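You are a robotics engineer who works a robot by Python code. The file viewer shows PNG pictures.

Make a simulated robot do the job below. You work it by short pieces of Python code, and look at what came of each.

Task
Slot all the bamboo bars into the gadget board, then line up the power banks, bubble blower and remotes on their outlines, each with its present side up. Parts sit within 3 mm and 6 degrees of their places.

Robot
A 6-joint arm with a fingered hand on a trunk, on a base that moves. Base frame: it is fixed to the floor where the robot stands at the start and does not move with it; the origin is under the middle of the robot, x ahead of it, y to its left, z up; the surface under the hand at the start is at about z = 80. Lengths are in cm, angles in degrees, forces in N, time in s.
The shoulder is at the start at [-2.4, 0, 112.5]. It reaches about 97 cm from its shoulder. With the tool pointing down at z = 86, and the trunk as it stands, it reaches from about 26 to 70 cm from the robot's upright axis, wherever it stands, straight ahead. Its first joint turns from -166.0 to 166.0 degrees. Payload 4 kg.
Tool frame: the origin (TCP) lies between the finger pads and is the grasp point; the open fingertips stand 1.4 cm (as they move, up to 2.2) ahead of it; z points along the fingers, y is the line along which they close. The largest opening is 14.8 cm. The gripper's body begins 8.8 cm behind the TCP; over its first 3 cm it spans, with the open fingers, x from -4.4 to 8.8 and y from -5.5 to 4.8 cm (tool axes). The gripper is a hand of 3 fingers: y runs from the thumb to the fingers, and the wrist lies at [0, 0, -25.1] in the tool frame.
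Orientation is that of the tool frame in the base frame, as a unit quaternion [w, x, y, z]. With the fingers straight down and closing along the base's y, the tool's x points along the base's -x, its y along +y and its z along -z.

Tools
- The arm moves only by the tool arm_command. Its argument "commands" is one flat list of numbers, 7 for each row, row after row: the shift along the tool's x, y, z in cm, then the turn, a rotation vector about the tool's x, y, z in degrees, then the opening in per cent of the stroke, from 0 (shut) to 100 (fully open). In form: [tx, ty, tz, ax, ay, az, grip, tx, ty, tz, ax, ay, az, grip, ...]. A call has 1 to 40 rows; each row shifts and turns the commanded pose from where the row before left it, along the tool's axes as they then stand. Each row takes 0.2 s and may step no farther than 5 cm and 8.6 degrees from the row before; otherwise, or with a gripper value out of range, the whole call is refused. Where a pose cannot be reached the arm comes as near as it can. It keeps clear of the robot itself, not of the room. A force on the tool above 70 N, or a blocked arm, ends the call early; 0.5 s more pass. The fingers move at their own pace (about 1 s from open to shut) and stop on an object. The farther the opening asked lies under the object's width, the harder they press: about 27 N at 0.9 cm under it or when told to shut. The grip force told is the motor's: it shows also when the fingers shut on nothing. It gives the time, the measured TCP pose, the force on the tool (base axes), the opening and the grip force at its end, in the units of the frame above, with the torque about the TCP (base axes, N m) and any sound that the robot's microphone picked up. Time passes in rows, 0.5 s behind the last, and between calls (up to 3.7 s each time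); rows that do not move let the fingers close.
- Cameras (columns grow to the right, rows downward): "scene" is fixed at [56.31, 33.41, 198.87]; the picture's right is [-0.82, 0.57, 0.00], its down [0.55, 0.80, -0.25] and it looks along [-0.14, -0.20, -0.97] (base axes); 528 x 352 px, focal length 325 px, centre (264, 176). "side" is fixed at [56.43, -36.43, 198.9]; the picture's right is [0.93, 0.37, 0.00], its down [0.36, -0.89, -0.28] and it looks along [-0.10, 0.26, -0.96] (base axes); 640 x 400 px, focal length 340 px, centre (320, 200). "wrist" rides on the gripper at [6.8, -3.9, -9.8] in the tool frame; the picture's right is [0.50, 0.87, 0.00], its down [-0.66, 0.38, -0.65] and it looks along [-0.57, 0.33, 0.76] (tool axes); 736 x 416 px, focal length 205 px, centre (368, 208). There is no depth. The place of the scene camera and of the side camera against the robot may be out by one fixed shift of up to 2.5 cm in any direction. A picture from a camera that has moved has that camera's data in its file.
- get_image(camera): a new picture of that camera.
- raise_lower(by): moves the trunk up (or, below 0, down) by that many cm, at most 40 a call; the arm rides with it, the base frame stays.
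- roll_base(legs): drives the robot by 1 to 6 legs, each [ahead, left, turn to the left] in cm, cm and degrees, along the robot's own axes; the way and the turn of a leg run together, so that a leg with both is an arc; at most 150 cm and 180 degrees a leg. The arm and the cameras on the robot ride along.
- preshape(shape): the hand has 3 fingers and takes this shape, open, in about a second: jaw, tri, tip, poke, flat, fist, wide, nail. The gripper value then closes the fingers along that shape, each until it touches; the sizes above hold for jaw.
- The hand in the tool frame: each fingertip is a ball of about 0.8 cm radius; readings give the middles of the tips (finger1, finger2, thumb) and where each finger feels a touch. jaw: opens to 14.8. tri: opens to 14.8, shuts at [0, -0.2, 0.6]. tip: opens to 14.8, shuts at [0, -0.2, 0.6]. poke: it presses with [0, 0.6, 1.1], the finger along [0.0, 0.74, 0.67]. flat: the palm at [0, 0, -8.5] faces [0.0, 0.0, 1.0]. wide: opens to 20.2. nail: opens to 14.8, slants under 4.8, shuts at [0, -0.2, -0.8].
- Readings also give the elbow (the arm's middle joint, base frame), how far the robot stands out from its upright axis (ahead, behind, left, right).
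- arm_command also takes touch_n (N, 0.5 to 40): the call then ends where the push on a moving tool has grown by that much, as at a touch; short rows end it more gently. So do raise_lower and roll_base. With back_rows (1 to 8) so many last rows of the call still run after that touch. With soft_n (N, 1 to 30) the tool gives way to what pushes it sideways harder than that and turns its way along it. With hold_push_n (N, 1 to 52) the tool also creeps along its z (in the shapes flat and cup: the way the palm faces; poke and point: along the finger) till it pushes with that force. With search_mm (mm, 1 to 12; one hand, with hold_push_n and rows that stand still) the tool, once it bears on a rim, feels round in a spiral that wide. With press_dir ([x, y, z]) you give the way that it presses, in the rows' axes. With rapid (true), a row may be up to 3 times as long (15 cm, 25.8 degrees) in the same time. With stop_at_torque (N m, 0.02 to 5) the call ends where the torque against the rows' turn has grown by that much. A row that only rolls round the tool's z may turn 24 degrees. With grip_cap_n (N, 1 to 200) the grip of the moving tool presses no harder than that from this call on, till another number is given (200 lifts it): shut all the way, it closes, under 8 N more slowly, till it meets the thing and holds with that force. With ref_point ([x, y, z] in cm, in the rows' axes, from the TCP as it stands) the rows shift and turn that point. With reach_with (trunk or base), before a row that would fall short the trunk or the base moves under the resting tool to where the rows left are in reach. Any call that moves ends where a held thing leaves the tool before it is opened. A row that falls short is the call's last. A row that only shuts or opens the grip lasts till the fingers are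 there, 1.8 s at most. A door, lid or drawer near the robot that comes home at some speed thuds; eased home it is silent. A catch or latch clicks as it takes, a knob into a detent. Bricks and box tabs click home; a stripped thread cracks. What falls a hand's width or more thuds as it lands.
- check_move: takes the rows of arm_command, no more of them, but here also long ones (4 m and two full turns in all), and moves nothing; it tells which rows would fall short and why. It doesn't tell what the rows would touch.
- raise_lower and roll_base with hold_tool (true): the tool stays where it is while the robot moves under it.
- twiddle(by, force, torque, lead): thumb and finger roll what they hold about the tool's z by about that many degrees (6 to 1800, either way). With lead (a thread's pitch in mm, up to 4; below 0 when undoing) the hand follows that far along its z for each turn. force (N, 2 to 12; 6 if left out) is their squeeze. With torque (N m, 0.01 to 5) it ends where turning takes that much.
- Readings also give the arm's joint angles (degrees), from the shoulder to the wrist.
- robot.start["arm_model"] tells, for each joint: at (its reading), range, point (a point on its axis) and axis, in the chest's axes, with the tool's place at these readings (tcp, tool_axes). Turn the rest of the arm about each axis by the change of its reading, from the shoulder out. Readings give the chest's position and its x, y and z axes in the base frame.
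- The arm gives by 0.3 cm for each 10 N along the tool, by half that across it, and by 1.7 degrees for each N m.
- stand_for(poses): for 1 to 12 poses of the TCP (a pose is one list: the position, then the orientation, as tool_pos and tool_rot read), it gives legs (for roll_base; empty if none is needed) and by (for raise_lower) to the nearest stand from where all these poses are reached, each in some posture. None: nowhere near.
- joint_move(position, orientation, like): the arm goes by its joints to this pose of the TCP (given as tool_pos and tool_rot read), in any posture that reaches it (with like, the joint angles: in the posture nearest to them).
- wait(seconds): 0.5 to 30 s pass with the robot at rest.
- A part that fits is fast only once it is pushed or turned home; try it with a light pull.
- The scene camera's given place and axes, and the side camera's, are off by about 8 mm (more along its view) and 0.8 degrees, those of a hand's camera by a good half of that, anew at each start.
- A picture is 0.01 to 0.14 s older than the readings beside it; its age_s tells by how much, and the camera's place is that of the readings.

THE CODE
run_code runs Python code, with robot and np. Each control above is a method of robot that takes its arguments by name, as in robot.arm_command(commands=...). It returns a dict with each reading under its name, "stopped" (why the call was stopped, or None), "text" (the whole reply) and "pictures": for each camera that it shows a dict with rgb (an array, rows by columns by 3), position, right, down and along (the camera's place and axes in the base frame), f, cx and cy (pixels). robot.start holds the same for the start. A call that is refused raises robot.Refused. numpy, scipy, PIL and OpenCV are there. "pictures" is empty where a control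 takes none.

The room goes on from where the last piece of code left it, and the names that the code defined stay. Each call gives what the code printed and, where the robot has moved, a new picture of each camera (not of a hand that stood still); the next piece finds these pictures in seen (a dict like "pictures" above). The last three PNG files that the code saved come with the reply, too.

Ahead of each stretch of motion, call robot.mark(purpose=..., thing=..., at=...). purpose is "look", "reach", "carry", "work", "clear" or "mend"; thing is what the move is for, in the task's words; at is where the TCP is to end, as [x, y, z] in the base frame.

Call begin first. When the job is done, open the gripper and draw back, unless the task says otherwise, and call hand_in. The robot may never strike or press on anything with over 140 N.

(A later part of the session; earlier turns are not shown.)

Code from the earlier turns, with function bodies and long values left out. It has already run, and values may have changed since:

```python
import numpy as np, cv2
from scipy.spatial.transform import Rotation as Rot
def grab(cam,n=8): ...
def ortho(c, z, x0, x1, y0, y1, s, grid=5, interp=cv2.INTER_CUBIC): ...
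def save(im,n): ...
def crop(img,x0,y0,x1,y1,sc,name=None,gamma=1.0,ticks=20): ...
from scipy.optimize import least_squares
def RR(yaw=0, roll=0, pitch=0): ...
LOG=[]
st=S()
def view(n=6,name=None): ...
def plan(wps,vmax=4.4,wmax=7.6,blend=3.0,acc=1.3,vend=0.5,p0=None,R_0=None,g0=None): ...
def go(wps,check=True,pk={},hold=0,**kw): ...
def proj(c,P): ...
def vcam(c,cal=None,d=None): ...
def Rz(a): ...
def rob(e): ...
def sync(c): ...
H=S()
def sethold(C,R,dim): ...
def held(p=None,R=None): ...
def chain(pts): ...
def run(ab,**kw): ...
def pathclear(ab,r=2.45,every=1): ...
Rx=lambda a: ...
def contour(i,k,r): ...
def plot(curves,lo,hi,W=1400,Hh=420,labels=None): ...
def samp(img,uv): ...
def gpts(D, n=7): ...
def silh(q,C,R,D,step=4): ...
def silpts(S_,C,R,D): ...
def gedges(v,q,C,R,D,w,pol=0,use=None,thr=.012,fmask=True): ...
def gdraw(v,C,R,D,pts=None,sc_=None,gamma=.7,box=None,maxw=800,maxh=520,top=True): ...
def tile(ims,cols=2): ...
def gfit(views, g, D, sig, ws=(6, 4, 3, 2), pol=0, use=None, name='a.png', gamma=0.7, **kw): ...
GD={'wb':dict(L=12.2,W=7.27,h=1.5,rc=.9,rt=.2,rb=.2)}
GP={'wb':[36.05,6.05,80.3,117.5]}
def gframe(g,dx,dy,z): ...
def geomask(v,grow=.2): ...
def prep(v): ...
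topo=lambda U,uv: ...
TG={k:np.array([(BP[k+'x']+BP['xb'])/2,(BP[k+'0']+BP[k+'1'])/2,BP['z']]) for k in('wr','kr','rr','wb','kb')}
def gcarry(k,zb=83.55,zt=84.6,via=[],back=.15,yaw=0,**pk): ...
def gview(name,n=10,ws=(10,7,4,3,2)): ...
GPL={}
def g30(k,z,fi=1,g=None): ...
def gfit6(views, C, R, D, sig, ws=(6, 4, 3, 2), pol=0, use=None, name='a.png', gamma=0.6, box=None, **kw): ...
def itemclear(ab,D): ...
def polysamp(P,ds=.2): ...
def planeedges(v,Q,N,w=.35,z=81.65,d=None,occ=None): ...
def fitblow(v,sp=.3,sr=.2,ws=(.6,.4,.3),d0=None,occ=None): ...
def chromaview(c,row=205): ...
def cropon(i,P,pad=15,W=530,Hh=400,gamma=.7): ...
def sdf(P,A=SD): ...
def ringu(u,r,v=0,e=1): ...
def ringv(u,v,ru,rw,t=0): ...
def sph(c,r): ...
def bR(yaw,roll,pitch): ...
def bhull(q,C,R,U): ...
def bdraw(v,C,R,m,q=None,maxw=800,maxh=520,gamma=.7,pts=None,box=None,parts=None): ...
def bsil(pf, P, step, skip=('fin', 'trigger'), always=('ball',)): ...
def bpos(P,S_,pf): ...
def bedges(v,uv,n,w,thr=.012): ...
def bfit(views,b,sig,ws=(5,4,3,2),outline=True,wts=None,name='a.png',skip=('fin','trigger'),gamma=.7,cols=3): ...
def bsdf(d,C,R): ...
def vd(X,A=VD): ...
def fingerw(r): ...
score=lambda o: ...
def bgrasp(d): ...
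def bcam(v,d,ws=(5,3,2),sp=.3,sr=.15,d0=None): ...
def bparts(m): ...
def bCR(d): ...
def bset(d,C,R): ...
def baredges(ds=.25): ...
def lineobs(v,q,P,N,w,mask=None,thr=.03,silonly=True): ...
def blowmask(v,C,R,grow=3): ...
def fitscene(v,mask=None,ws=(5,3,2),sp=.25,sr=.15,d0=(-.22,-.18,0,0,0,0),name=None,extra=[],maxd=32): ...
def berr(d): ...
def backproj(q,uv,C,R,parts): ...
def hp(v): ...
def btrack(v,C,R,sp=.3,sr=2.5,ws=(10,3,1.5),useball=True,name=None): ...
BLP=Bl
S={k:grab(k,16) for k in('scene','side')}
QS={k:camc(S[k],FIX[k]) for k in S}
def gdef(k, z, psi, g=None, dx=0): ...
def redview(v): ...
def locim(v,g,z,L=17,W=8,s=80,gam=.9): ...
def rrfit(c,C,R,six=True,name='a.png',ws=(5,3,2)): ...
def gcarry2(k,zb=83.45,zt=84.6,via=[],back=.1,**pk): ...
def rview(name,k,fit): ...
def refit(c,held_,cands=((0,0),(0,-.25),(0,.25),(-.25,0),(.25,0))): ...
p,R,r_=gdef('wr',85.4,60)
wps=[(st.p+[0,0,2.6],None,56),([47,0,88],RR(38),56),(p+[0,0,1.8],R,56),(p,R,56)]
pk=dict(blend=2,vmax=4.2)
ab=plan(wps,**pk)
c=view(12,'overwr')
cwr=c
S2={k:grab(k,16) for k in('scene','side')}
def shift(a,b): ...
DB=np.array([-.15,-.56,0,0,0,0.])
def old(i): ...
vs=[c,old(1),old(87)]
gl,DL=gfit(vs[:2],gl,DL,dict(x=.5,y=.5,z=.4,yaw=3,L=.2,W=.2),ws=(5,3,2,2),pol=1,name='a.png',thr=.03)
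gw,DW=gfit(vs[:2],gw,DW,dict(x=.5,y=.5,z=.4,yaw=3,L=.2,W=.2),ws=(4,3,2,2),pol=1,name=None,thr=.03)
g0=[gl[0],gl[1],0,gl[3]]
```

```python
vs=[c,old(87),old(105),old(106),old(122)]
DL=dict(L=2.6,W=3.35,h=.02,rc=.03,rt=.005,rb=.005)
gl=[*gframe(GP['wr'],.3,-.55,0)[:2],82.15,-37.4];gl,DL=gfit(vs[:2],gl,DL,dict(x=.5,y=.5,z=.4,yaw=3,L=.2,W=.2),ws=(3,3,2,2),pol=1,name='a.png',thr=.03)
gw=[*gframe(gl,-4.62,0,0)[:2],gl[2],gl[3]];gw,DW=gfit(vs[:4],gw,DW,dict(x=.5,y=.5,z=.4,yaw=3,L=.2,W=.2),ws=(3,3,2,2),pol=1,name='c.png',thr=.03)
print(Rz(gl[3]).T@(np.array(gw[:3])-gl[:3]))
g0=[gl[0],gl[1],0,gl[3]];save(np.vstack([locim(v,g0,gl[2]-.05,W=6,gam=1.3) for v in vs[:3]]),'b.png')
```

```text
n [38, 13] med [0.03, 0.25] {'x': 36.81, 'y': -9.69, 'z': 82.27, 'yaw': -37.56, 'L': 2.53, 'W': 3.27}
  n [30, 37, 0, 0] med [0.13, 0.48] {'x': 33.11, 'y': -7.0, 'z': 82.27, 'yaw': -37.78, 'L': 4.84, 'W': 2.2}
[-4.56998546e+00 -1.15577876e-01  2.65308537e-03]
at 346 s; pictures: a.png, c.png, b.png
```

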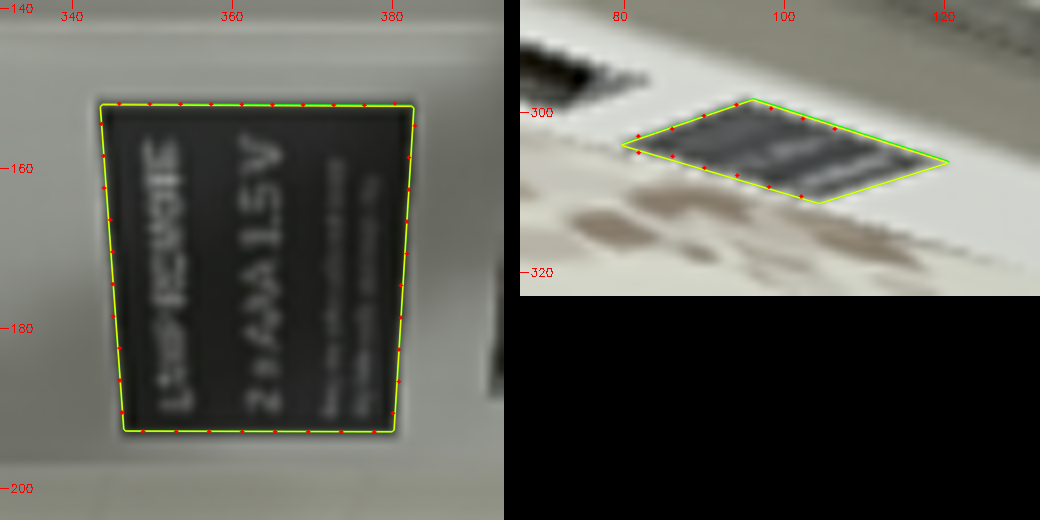

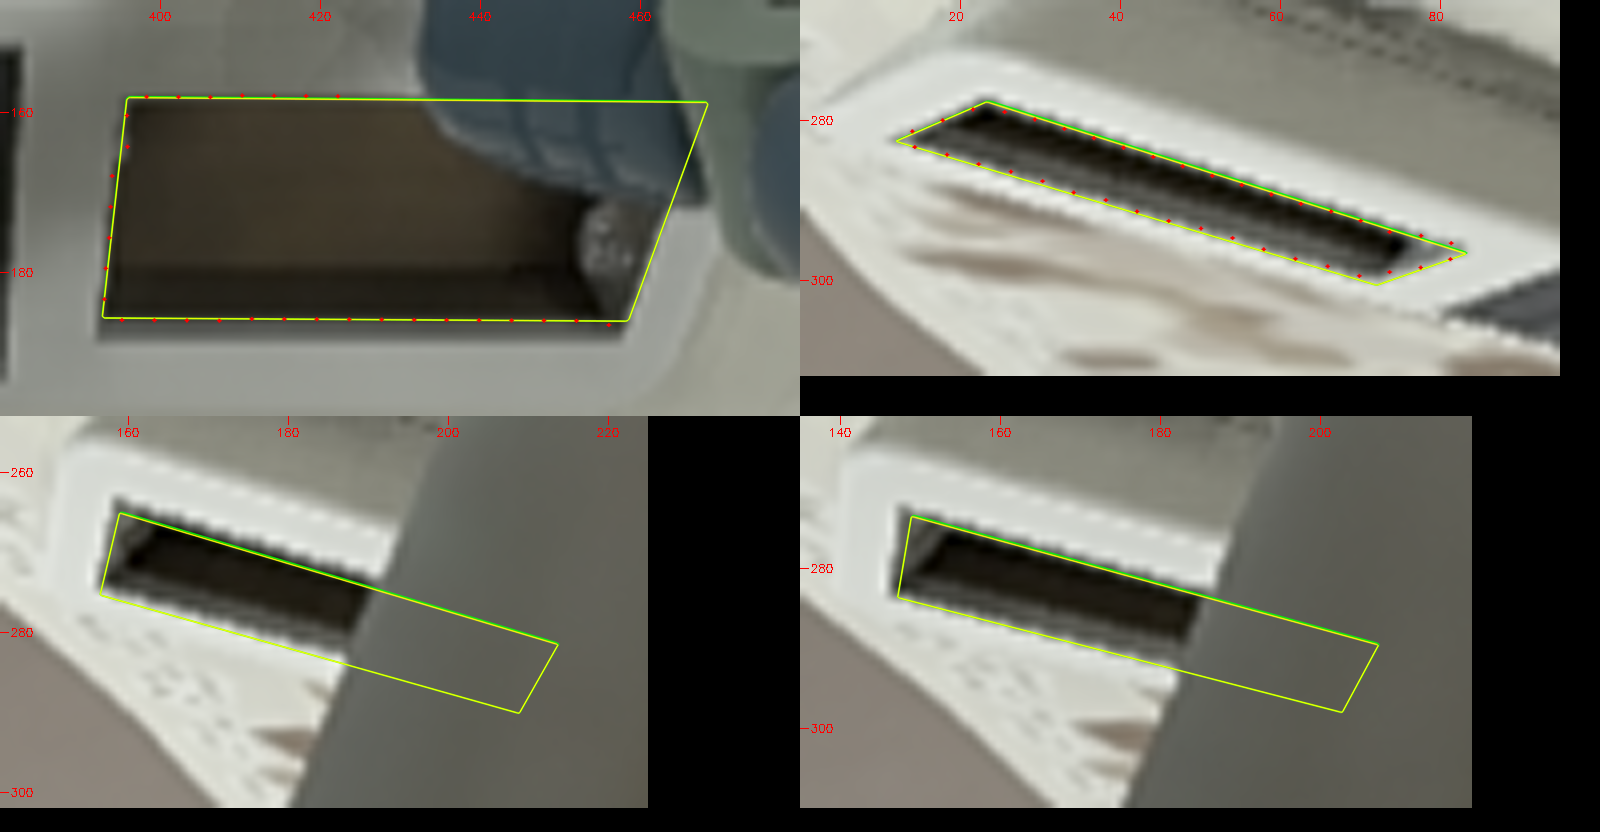

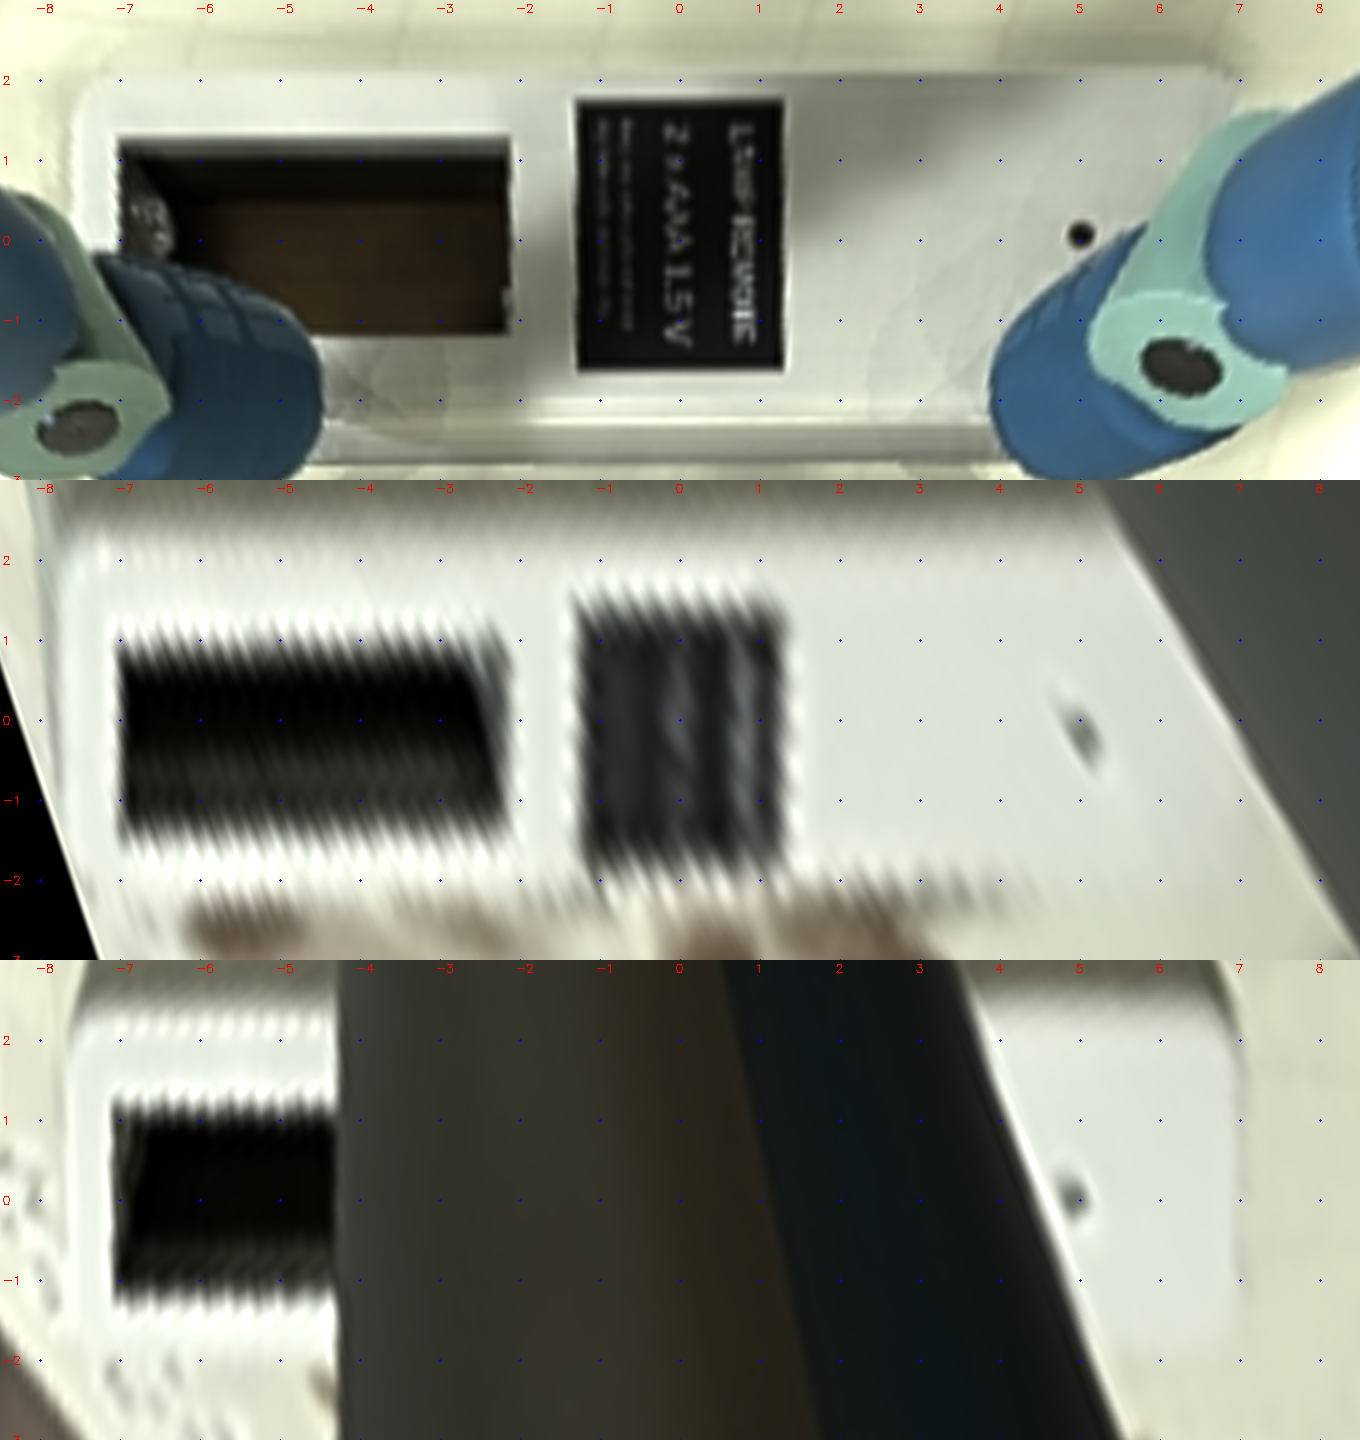

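```python
GD['wr'].update(h=2.05,rc=.7,rt=.2);GP['wr']=[*gframe(gl,-.27,-.01,0)[:2],82.24-2.05,-37.5]
def mkref(v,C,R,h,spots,ds=.06):
    out=[]
    for x,y,hw in spots:
        a=np.arange(-hw,hw+.001,ds);U=np.array([(x+i,y+j,h) for j in a for i in a]);T=samp(hp(v),proj(vcam(v),C+U@R.T));out.append((U,T-T.mean(0),np.array([x,y,h])))
    return out
def ptrack(v,REF,C,R,D,sp=(.4,.4,.15),sr=(1.5,1.5,3),ws=(9,3,1.5),name='a.png',gamma=.8):
    q=vcam(v);x=np.zeros(6);piv=np.array([0,0,D['h']]);Cp=C+R@piv;fm=geomask(v,grow=0)
    def un(x): R_=Rot.from_rotvec(x[3:],degrees=True).as_matrix()@R;return Cp+x[:3]-R_@piv,R_
    for w in ws:
        C_,R_=un(x);Us=[];ms=[];stp=1 if w>4 else w/6;sh=np.array([(a,b) for b in np.arange(-w,w+.01,stp) for a in np.arange(-w,w+.01,stp)])
        for U,T,u0 in REF:
            uv=proj(q,C_+U@R_.T);pi=np.clip(uv,0,[735,415]).astype(int);k=~fm[pi[:,1],pi[:,0]]
            if k.mean()<.7: continue
            T_=T[k]-T[k].mean(0);I=samp(hp(v),uv[k][None]+sh[:,None]);I=I-I.mean(1,keepdims=True);n=(I*T_).sum((1,2))/np.sqrt((I*I).sum((1,2))*(T_*T_).sum());j=n.argmax()
            if n[j]>.65 and np.abs(sh[j]).max()<w: Us.append(u0);ms.append(proj(q,C_+R_@u0)+sh[j])
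        Us=np.array(Us);ms=np.array(ms);r1=lambda x:(proj(q,un(x)[0]+Us@un(x)[1].T)-ms).ravel()
        x=least_squares(lambda x:np.r_[rob(r1(x)/.4),x/np.r_[sp,sr]],x,x_scale=.05).x
    C_,R_=un(x);print('   track n',len(Us),'med',np.median(np.abs(r1(x))).round(2),'max',np.abs(r1(x)).max().round(2),'x',x.round(2),'ypr',Rot.from_matrix(R_).as_euler('ZYX',degrees=True).round(2))
    if name: save(gdraw(v,C_,R_,D,ms,maxw=1400,maxh=800,gamma=gamma),name)
    return C_,R_
RW=mkref(c,np.array(GP['wr'][:3]),Rz(GP['wr'][3]),2.05,[(-1.0,1.62,.36),(1.55,1.62,.36),(-1.0,-1.6,.4),(1.55,-1.6,.4),(1.05,.7,.45),(1.05,-.7,.45),(.25,.8,.4),(.25,-.8,.4),(5.27,.05,.3),(-1.88,-1.2,.35),(-1.88,1.3,.3),(-6.8,1.3,.3)])
wrfit=lambda c,C,R,**kw:ptrack(c,RW,C,R,GD['wr'],**kw)
p,R,r_=gdef('wr',82.36,60);print(p-st.p)
r=run(chain([(p+[0,0,1.2],R,55,2),(p,R,52,3)]),touch_n=4)
c=view(8,'atwr');prep(c);c['d']=cwr['d'].copy();c['d'][3:]=0;sync(c)
C,Rr=wrfit(c,np.array(GP['wr'][:3]),Rz(GP['wr'][3]),name=None);g=[*C,Rot.from_matrix(Rr).as_euler('ZYX',degrees=True)[0]];d=gdef('wr',C[2]+2.17,60,g)[0]-st.p;print(g,d)
assert r['stopped'] is None and np.abs(d).max()<.3
r=run(chain([(None,None,43,1),(None,None,36,1),(None,None,30,1),(None,None,30,1)]),grip_cap_n=8)
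print(r['touch'],[round(float(np.hypot(*t[:2])),2) for t in r['fingertips']],r['finger_force'])
c=view(8,'gripwr');prep(c);c['d']=cwr['d'].copy();c['d'][3:]=0;sync(c)
C,Rr=wrfit(c,C,Rr);sethold(C,Rr,[15,4.4,2.05]);print(H.t)
```

```text
[-0.45846997 -0.57397494 -2.8726711 ]
t 348.0 stop None | p [36.25, -9.62, 82.47] rv [ 0.1  0.  22.4] F [0.2, 0.3, -1.0] M [-0.03, 0.01, -0.03] gap 7.62 gf 0.1
    {'fingertips': [[3.99, 2.31, 0.6], [-3.95, 2.26, 0.62], [0.02, -4.63, 0.55]], 'joint angles': [31.0, 31.0, 0.0, 128.0, 15.6, 15.1, -158.3], "joints allow a turn about the tool's z of": [330.0, -10.0], 'robot x, y, heading': [6.33, 9.77, 0.0], 'chest position': [0.61, 10.1, 112.92]}
    rows 5 err [0.23 0.65 0.11]
   pose [ 36.13 -10.17  82.49] [ 0.12  0.   22.48]
   track n 12 med 0.08 max 1.37 x [ 0.03  0.09  0.11 -0.22  0.2   0.05] ypr [-3.745e+01  3.000e-02 -3.000e-01]
[np.float64(36.606075612217985), np.float64(-9.446918583503276), np.float64(80.29689670206815), np.float64(-37.45407488777173)] [-0.0899173  -0.01856744 -0.02120366]
t 349.7 stop None | p [36.23, -9.62, 82.48] rv [ 0.1  0.  22.4] F [-0.8, 0.2, -0.1] M [0.01, -0.01, -0.01] gap 5.37 gf 8.0
    {'mean force': [-0.04, -0.15, 0.1], 'fingertips': [[2.7, 1.35, 0.35], [-3.29, 1.88, 0.61], [0.09, -3.14, 0.5]], 'touch': [[2.19, 1.79, 0.87], [-2.82, 1.6, 0.66], [-0.29, -2.92, 0.45]], 'joint angles': [31.0, 31.0, 0.0, 128.0, 15.6, 15.1, -158.3], "joints allow a turn about the tool's z of": [330.0, -10.0], 'robot x, y, heading': [6.33, 9.77, 0.0], 'chest position': [0.61, 10.1, 112.92]}
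    rows 4 err [ 0.1   0.55 -0.01]
[[2.19, 1.79, 0.87], [-2.82, 1.6, 0.66], [-0.29, -2.92, 0.45]] [3.02, 3.79, 3.14] 8.0
   pose [ 36.11 -10.17  82.49] [ 0.12  0.   22.48]
   track n 10 med 0.06 max 0.81 x [ 0.02  0.06  0.04 -1.31  0.04 -0.58] ypr [-38.02  -0.74  -1.36]
[-0.74799917  0.4807133   2.15440452]
at 350 s; pictures: scene, wrist, side, a.png
```

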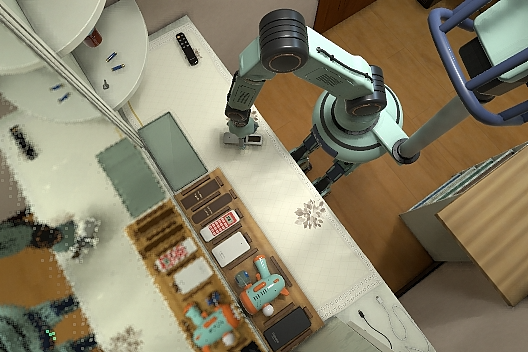

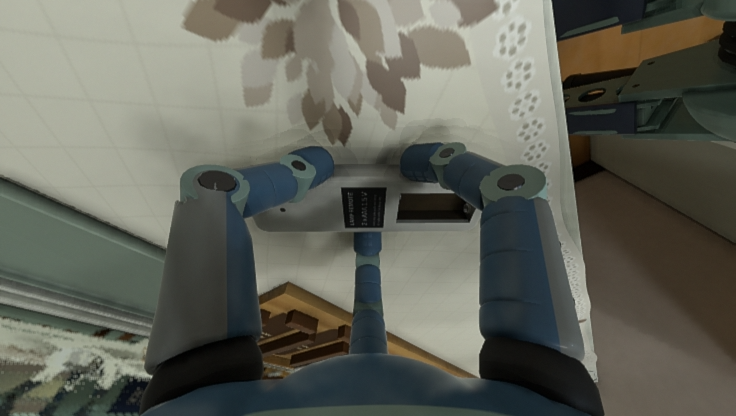

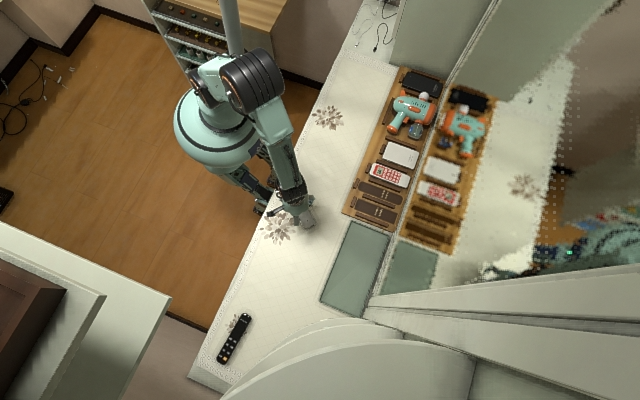

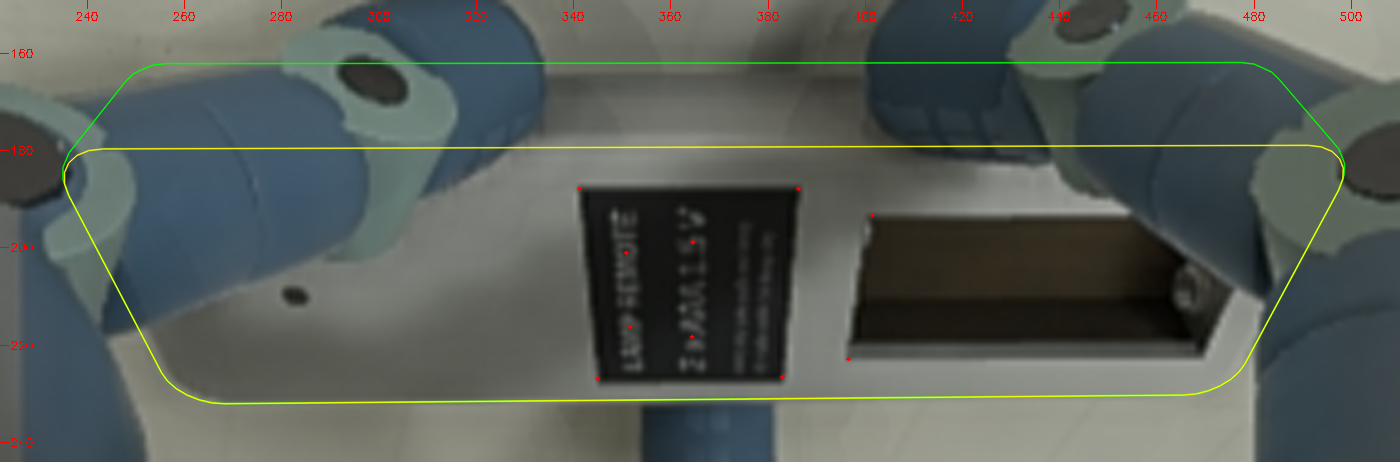

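```python
gcarry2('wr',zb=83.35,zt=84.3,via=[(47,-5,.1,.6)],back=.05)
print(st.r['touch'])
def rview(name,k,fit,low=0):
    c=view(10,name);prep(c);C,Rr,dim=held();refit(c,[(C+Rr@[0,0,dim[2]/2-.5],Rr,np.array(dim)+[.6,.8,1.3])],cands=((0,-.35),(0,-.6),(0,-.1)))
    C,Rr=fit(c,*held()[:2]);print('   off',(C+Rr@[0,0,1.]-TG[k]-[0,0,1.]).round(2),'in hand',(st.R.T@(C-st.p)).round(2),'r',[round(float(np.hypot(*t[:2])),2) for t in st.r['fingertips']],st.r['finger_force']);return c,C,Rr
c,C,Rr=rview('hovwr','wr',wrfit)
d1=c['d'].copy();fitscene(c,blowmask(c,*bCR(BLP),grow=4),ws=(2,1.5),maxd=30,sp=.15,sr=.1,d0=d1,name='b.png',extra=c['held'][:1])
```

```text
path 12 {'mirror': (3.1, 'hand', 11)} {'z': (83.2, 11), 'mirror': (1.1, 11)}
t 352.6 stop None | p [61.96, -0.58, 85.41] rv [ 0.1  0.2 60.4] F [0.7, -0.9, -1.5] M [-0.02, 0.0, 0.02] gap 5.26 gf 7.5
    {'fingertips': [[2.69, 1.17, 0.51], [-3.29, 1.88, 0.61], [0.09, -3.14, 0.5]], 'touch': [[2.29, 1.5, 0.61], [-2.81, 1.63, 0.63], [-0.27, -2.88, 0.45]], 'joint angles': [10.4, 45.4, 0.0, 81.8, 1.8, 45.6, -161.9], "joints allow a turn about the tool's z of": [330.0, -10.0], 'robot x, y, heading': [6.33, 9.77, 0.0], 'chest position': [0.61, 10.1, 112.92]}
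    rows 13 err [ 0.15  0.51 -0.09] [-0.02  0.26 -0.09]
[[2.29, 1.5, 0.61], [-2.81, 1.63, 0.63], [-0.27, -2.88, 0.45]]
      18 0.02 [-0.16 -0.52 -0.    0.   -0.02  0.01]
      18 0.04 [-0.1  -0.66  0.1   0.01 -0.02  0.01]
      18 0.03 [-0.22 -0.38 -0.1  -0.01 -0.02  0.02]
   pose [61.75 -1.08 85.41] [ 0.07  0.17 60.44]
   track n 9 med 0.13 max 0.56 x [ 0.03  0.   -0.06  0.    0.12  1.02] ypr [ 0.96 -0.54 -1.46]
   off [-0.1   0.04  1.55] in hand [-0.76  0.46  2.21] r [2.93, 3.79, 3.14] 7.5
   scene n [119, 16, 0] med 0.12 d [-0.18 -0.55 -0.04  0.03  0.03  0.15]
at 353 s; pictures: scene, wrist, side, a.png, b.png
```

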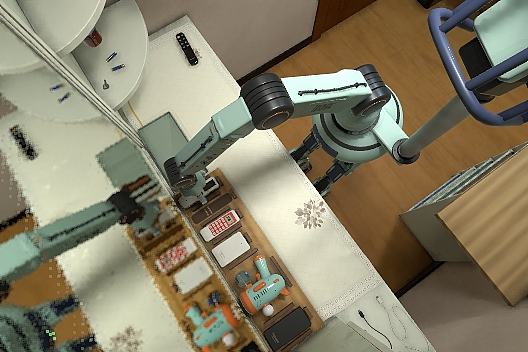

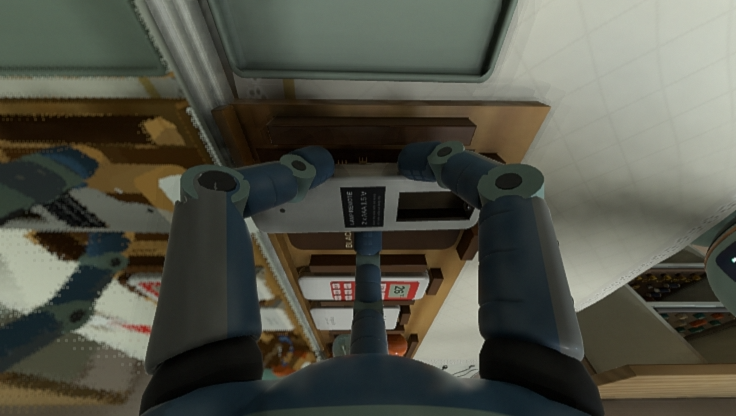

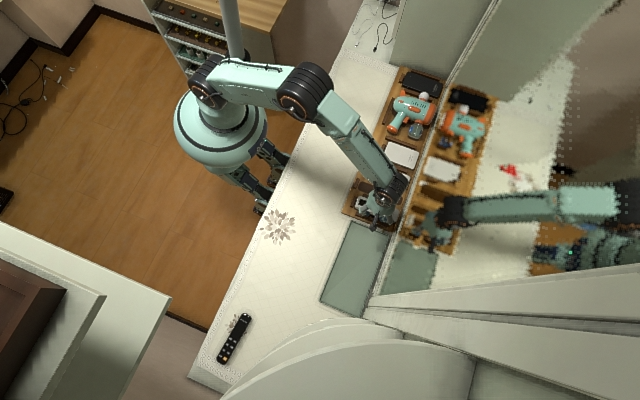

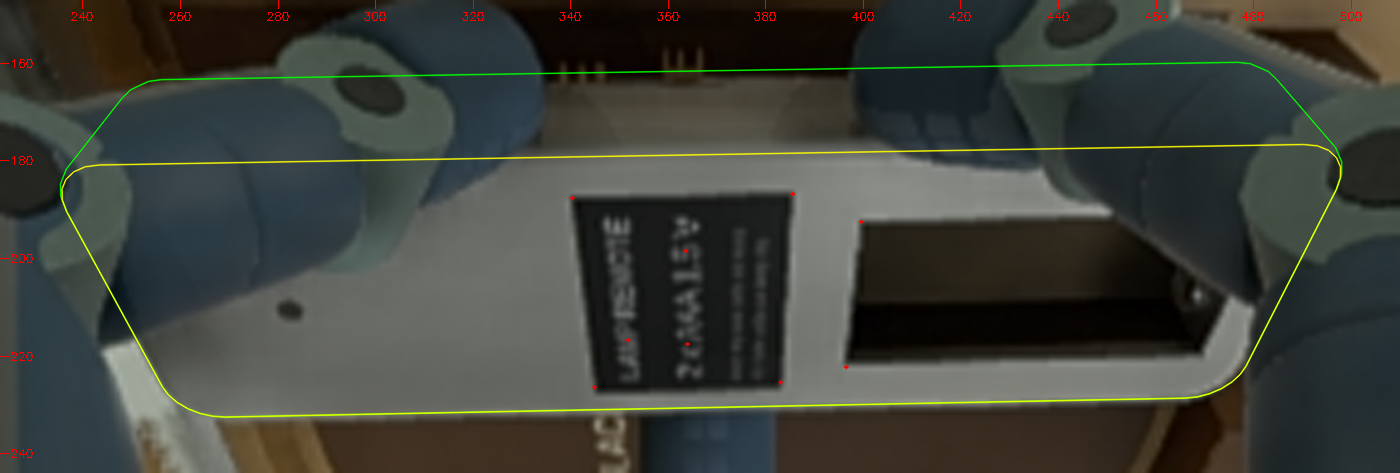

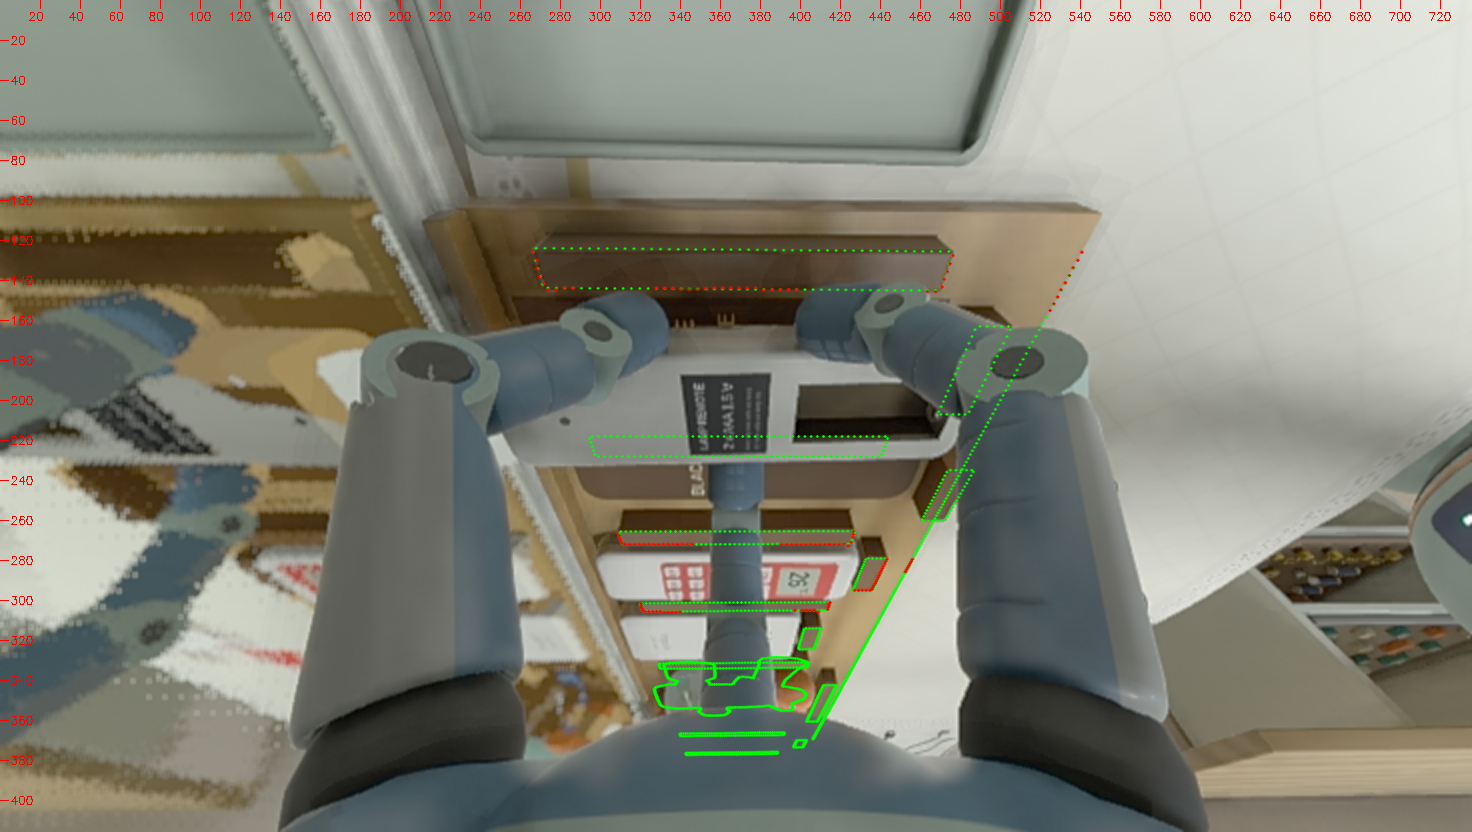

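```python
sync(c);C,Rr=wrfit(c,*held()[:2],name=None);sethold(C,Rr,[15,4.4,2.05])
yw=Rot.from_matrix(Rr).as_euler('ZYX',degrees=True)[0];Rt=Rz(-yw)@st.R;Cm=st.R.T@(C+Rr@[0,0,1.]-st.p)
pt=TG['wr']-Rt@Cm;pt[2]=84.95;print(pt-st.p)
robot.mark(purpose='carry',thing='white remote',at=pt.round(1).tolist())
r=run(chain([(pt+[0,0,.15],Rt,None,1),(pt,Rt,None,1)]),touch_n=3.5)
def rview(name,k,fit,pose=None):
    c=view(10,name);prep(c);c['d']=DB.copy();sync(c);C,Rr,dim=held()
    if pose is not None: C,Rr=pose
    hb=[(C+Rr@[0,0,dim[2]/2],Rr,np.array(dim)+[.6,.8,.4])];c['held']=hb
    fitscene(c,blowmask(c,*bCR(BLP),grow=4),ws=(4,2.5,1.5),maxd=30,sp=.2,sr=.1,d0=DB,name='b.png',extra=hb);sync(c)
    C,Rr=fit(c,*(held()[:2] if pose is None else pose));print('   off',(C+Rr@[0,0,1.]-TG[k]-[0,0,1.]).round(2),'in hand',(st.R.T@(C-st.p)).round(2),'r',[round(float(np.hypot(*t[:2])),2) for t in st.r['fingertips']],st.r['finger_force']);return c,C,Rr
c,C,Rr=rview('lowwr','wr',wrfit)
```

```text
pose [61.74 -1.11 85.38] [ 0.13  0.2  60.57]
   track n 9 med 0.13 max 0.56 x [ 0.03  0.   -0.06  0.    0.12  1.02] ypr [ 1.09 -0.5  -1.43]
[ 0.09884935 -0.01235328 -0.42517826]
t 353.5 stop None | p [61.99, -0.6, 84.95] rv [-0.2 -0.1 59.5] F [0.2, -0.1, -0.3] M [0.0, -0.02, 0.01] gap 5.26 gf 8.0
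    {'fingertips': [[2.69, 1.17, 0.51], [-3.29, 1.88, 0.61], [0.09, -3.14, 0.5]], 'touch': [[2.36, 1.53, 0.61], [-2.78, 1.57, 0.63], [-0.27, -2.88, 0.46]], 'joint angles': [10.4, 45.7, 0.0, 82.1, 1.7, 44.6, -160.9], "joints allow a turn about the tool's z of": [330.0, -10.0], 'robot x, y, heading': [6.33, 9.77, 0.0], 'chest position': [0.61, 10.1, 112.92]}
    rows 2 err [0.15 0.52 0.  ]
   pose [61.88 -1.11 85.02] [-0.31 -0.07 59.56]
   scene n [100, 9, 0] med 0.24 d [-0.25 -0.6  -0.06 -0.06  0.12  0.16]
   pose [61.77 -1.15 84.96] [-0.3   0.07 59.72]
   track n 9 med 0.07 max 0.56 x [-0.    0.01 -0.02  0.02  0.18  0.29] ypr [ 0.54 -0.62 -1.7 ]
   off [-0.06 -0.02  1.08] in hand [-0.77  0.47  2.23] r [2.93, 3.79, 3.14] 8.0
at 354 s; pictures: scene, wrist, side, b.png, a.png
```

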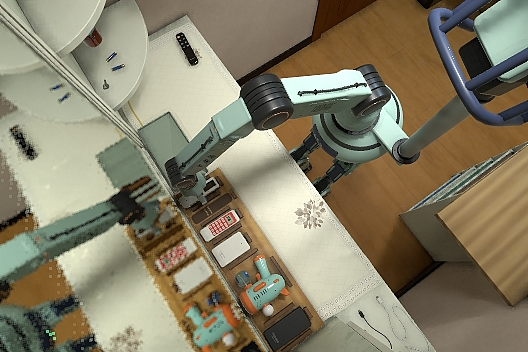

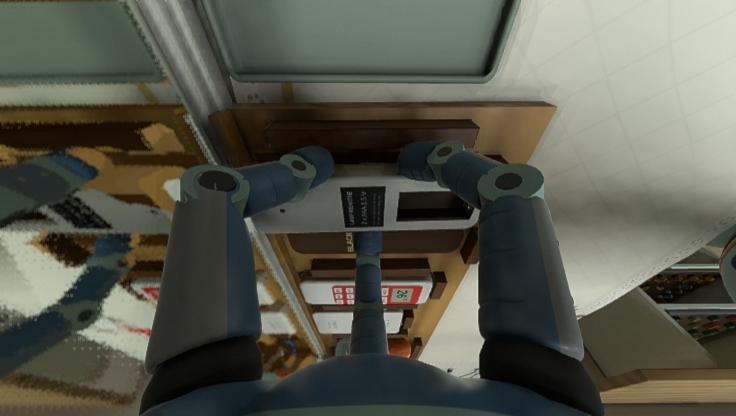

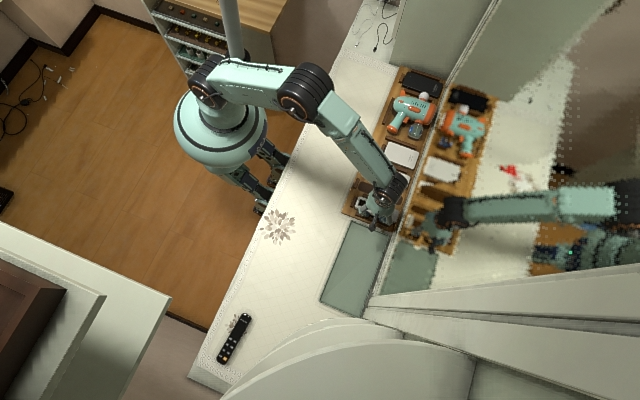

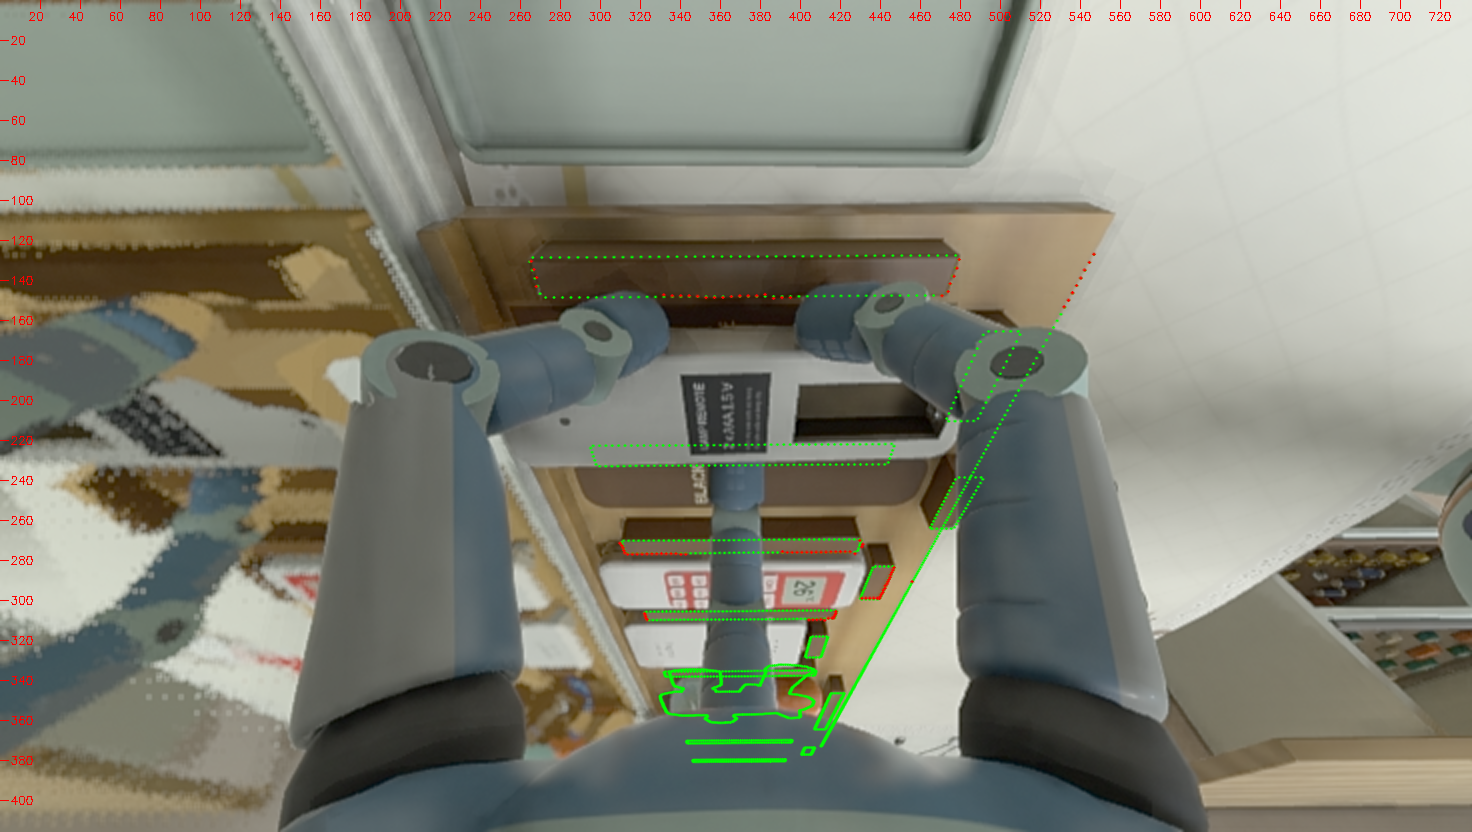

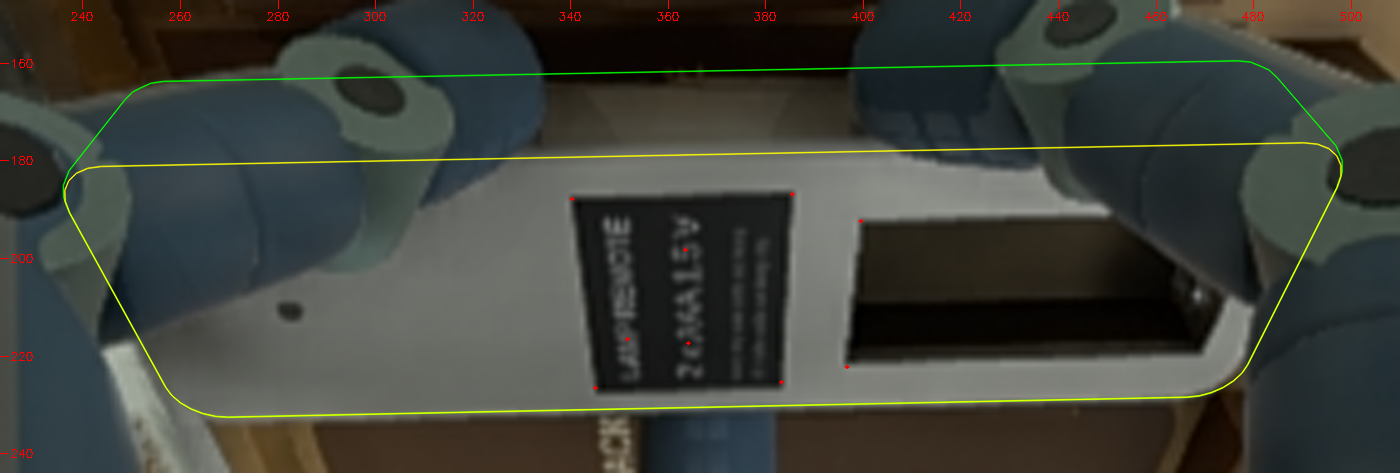

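```python
robot.mark(purpose='clear',thing='white remote',at=st.p.round(1).tolist())
r=run(chain([(None,None,50,1),(None,None,50,1)]))
c,C,Rr=rview('relwr','wr',wrfit,pose=(TG['wr'].copy(),np.eye(3)))
save(locim(c,[*TG['wr'][:2],0,0],C[2]+2.0,W=9,L=18),'c.png')
```

```text
t 354.9 stop None | p [61.99, -0.61, 84.96] rv [-0.2  0.1 59.4] F [0.2, -0.5, 0.2] M [0.02, 0.04, -0.04] gap 7.41 gf 0.1
    {'mean force': [-0.04, 0.03, -0.12], 'fingertips': [[3.97, 2.17, 0.55], [-3.85, 2.33, 0.58], [0.01, -4.54, 0.54]], 'joint angles': [10.4, 45.7, 0.0, 82.1, 1.7, 44.6, -160.9], "joints allow a turn about the tool's z of": [330.0, -10.0], 'robot x, y, heading': [6.33, 9.77, 0.0], 'chest position': [0.61, 10.1, 112.92]}
    rows 2 err [ 0.22  0.54 -0.  ]
   pose [61.88 -1.12 85.03] [-3.000e-01  5.000e-02  5.953e+01]
   scene n [147, 19, 0] med 0.22 d [-0.27 -0.65 -0.04  0.04  0.03  0.06]
   pose [61.76 -1.21 84.99] [-0.25  0.06 59.59]
   track n 12 med 0.06 max 0.36 x [-0.15  0.06 -0.11 -0.39 -0.04 -0.23] ypr [-0.23 -0.04 -0.39]
   off [-0.15  0.05 -0.11] in hand [-0.87  0.63  3.44] r [4.52, 4.5, 4.54] 0.1
at 355 s; pictures: scene, wrist, side, b.png, a.png, c.png
```

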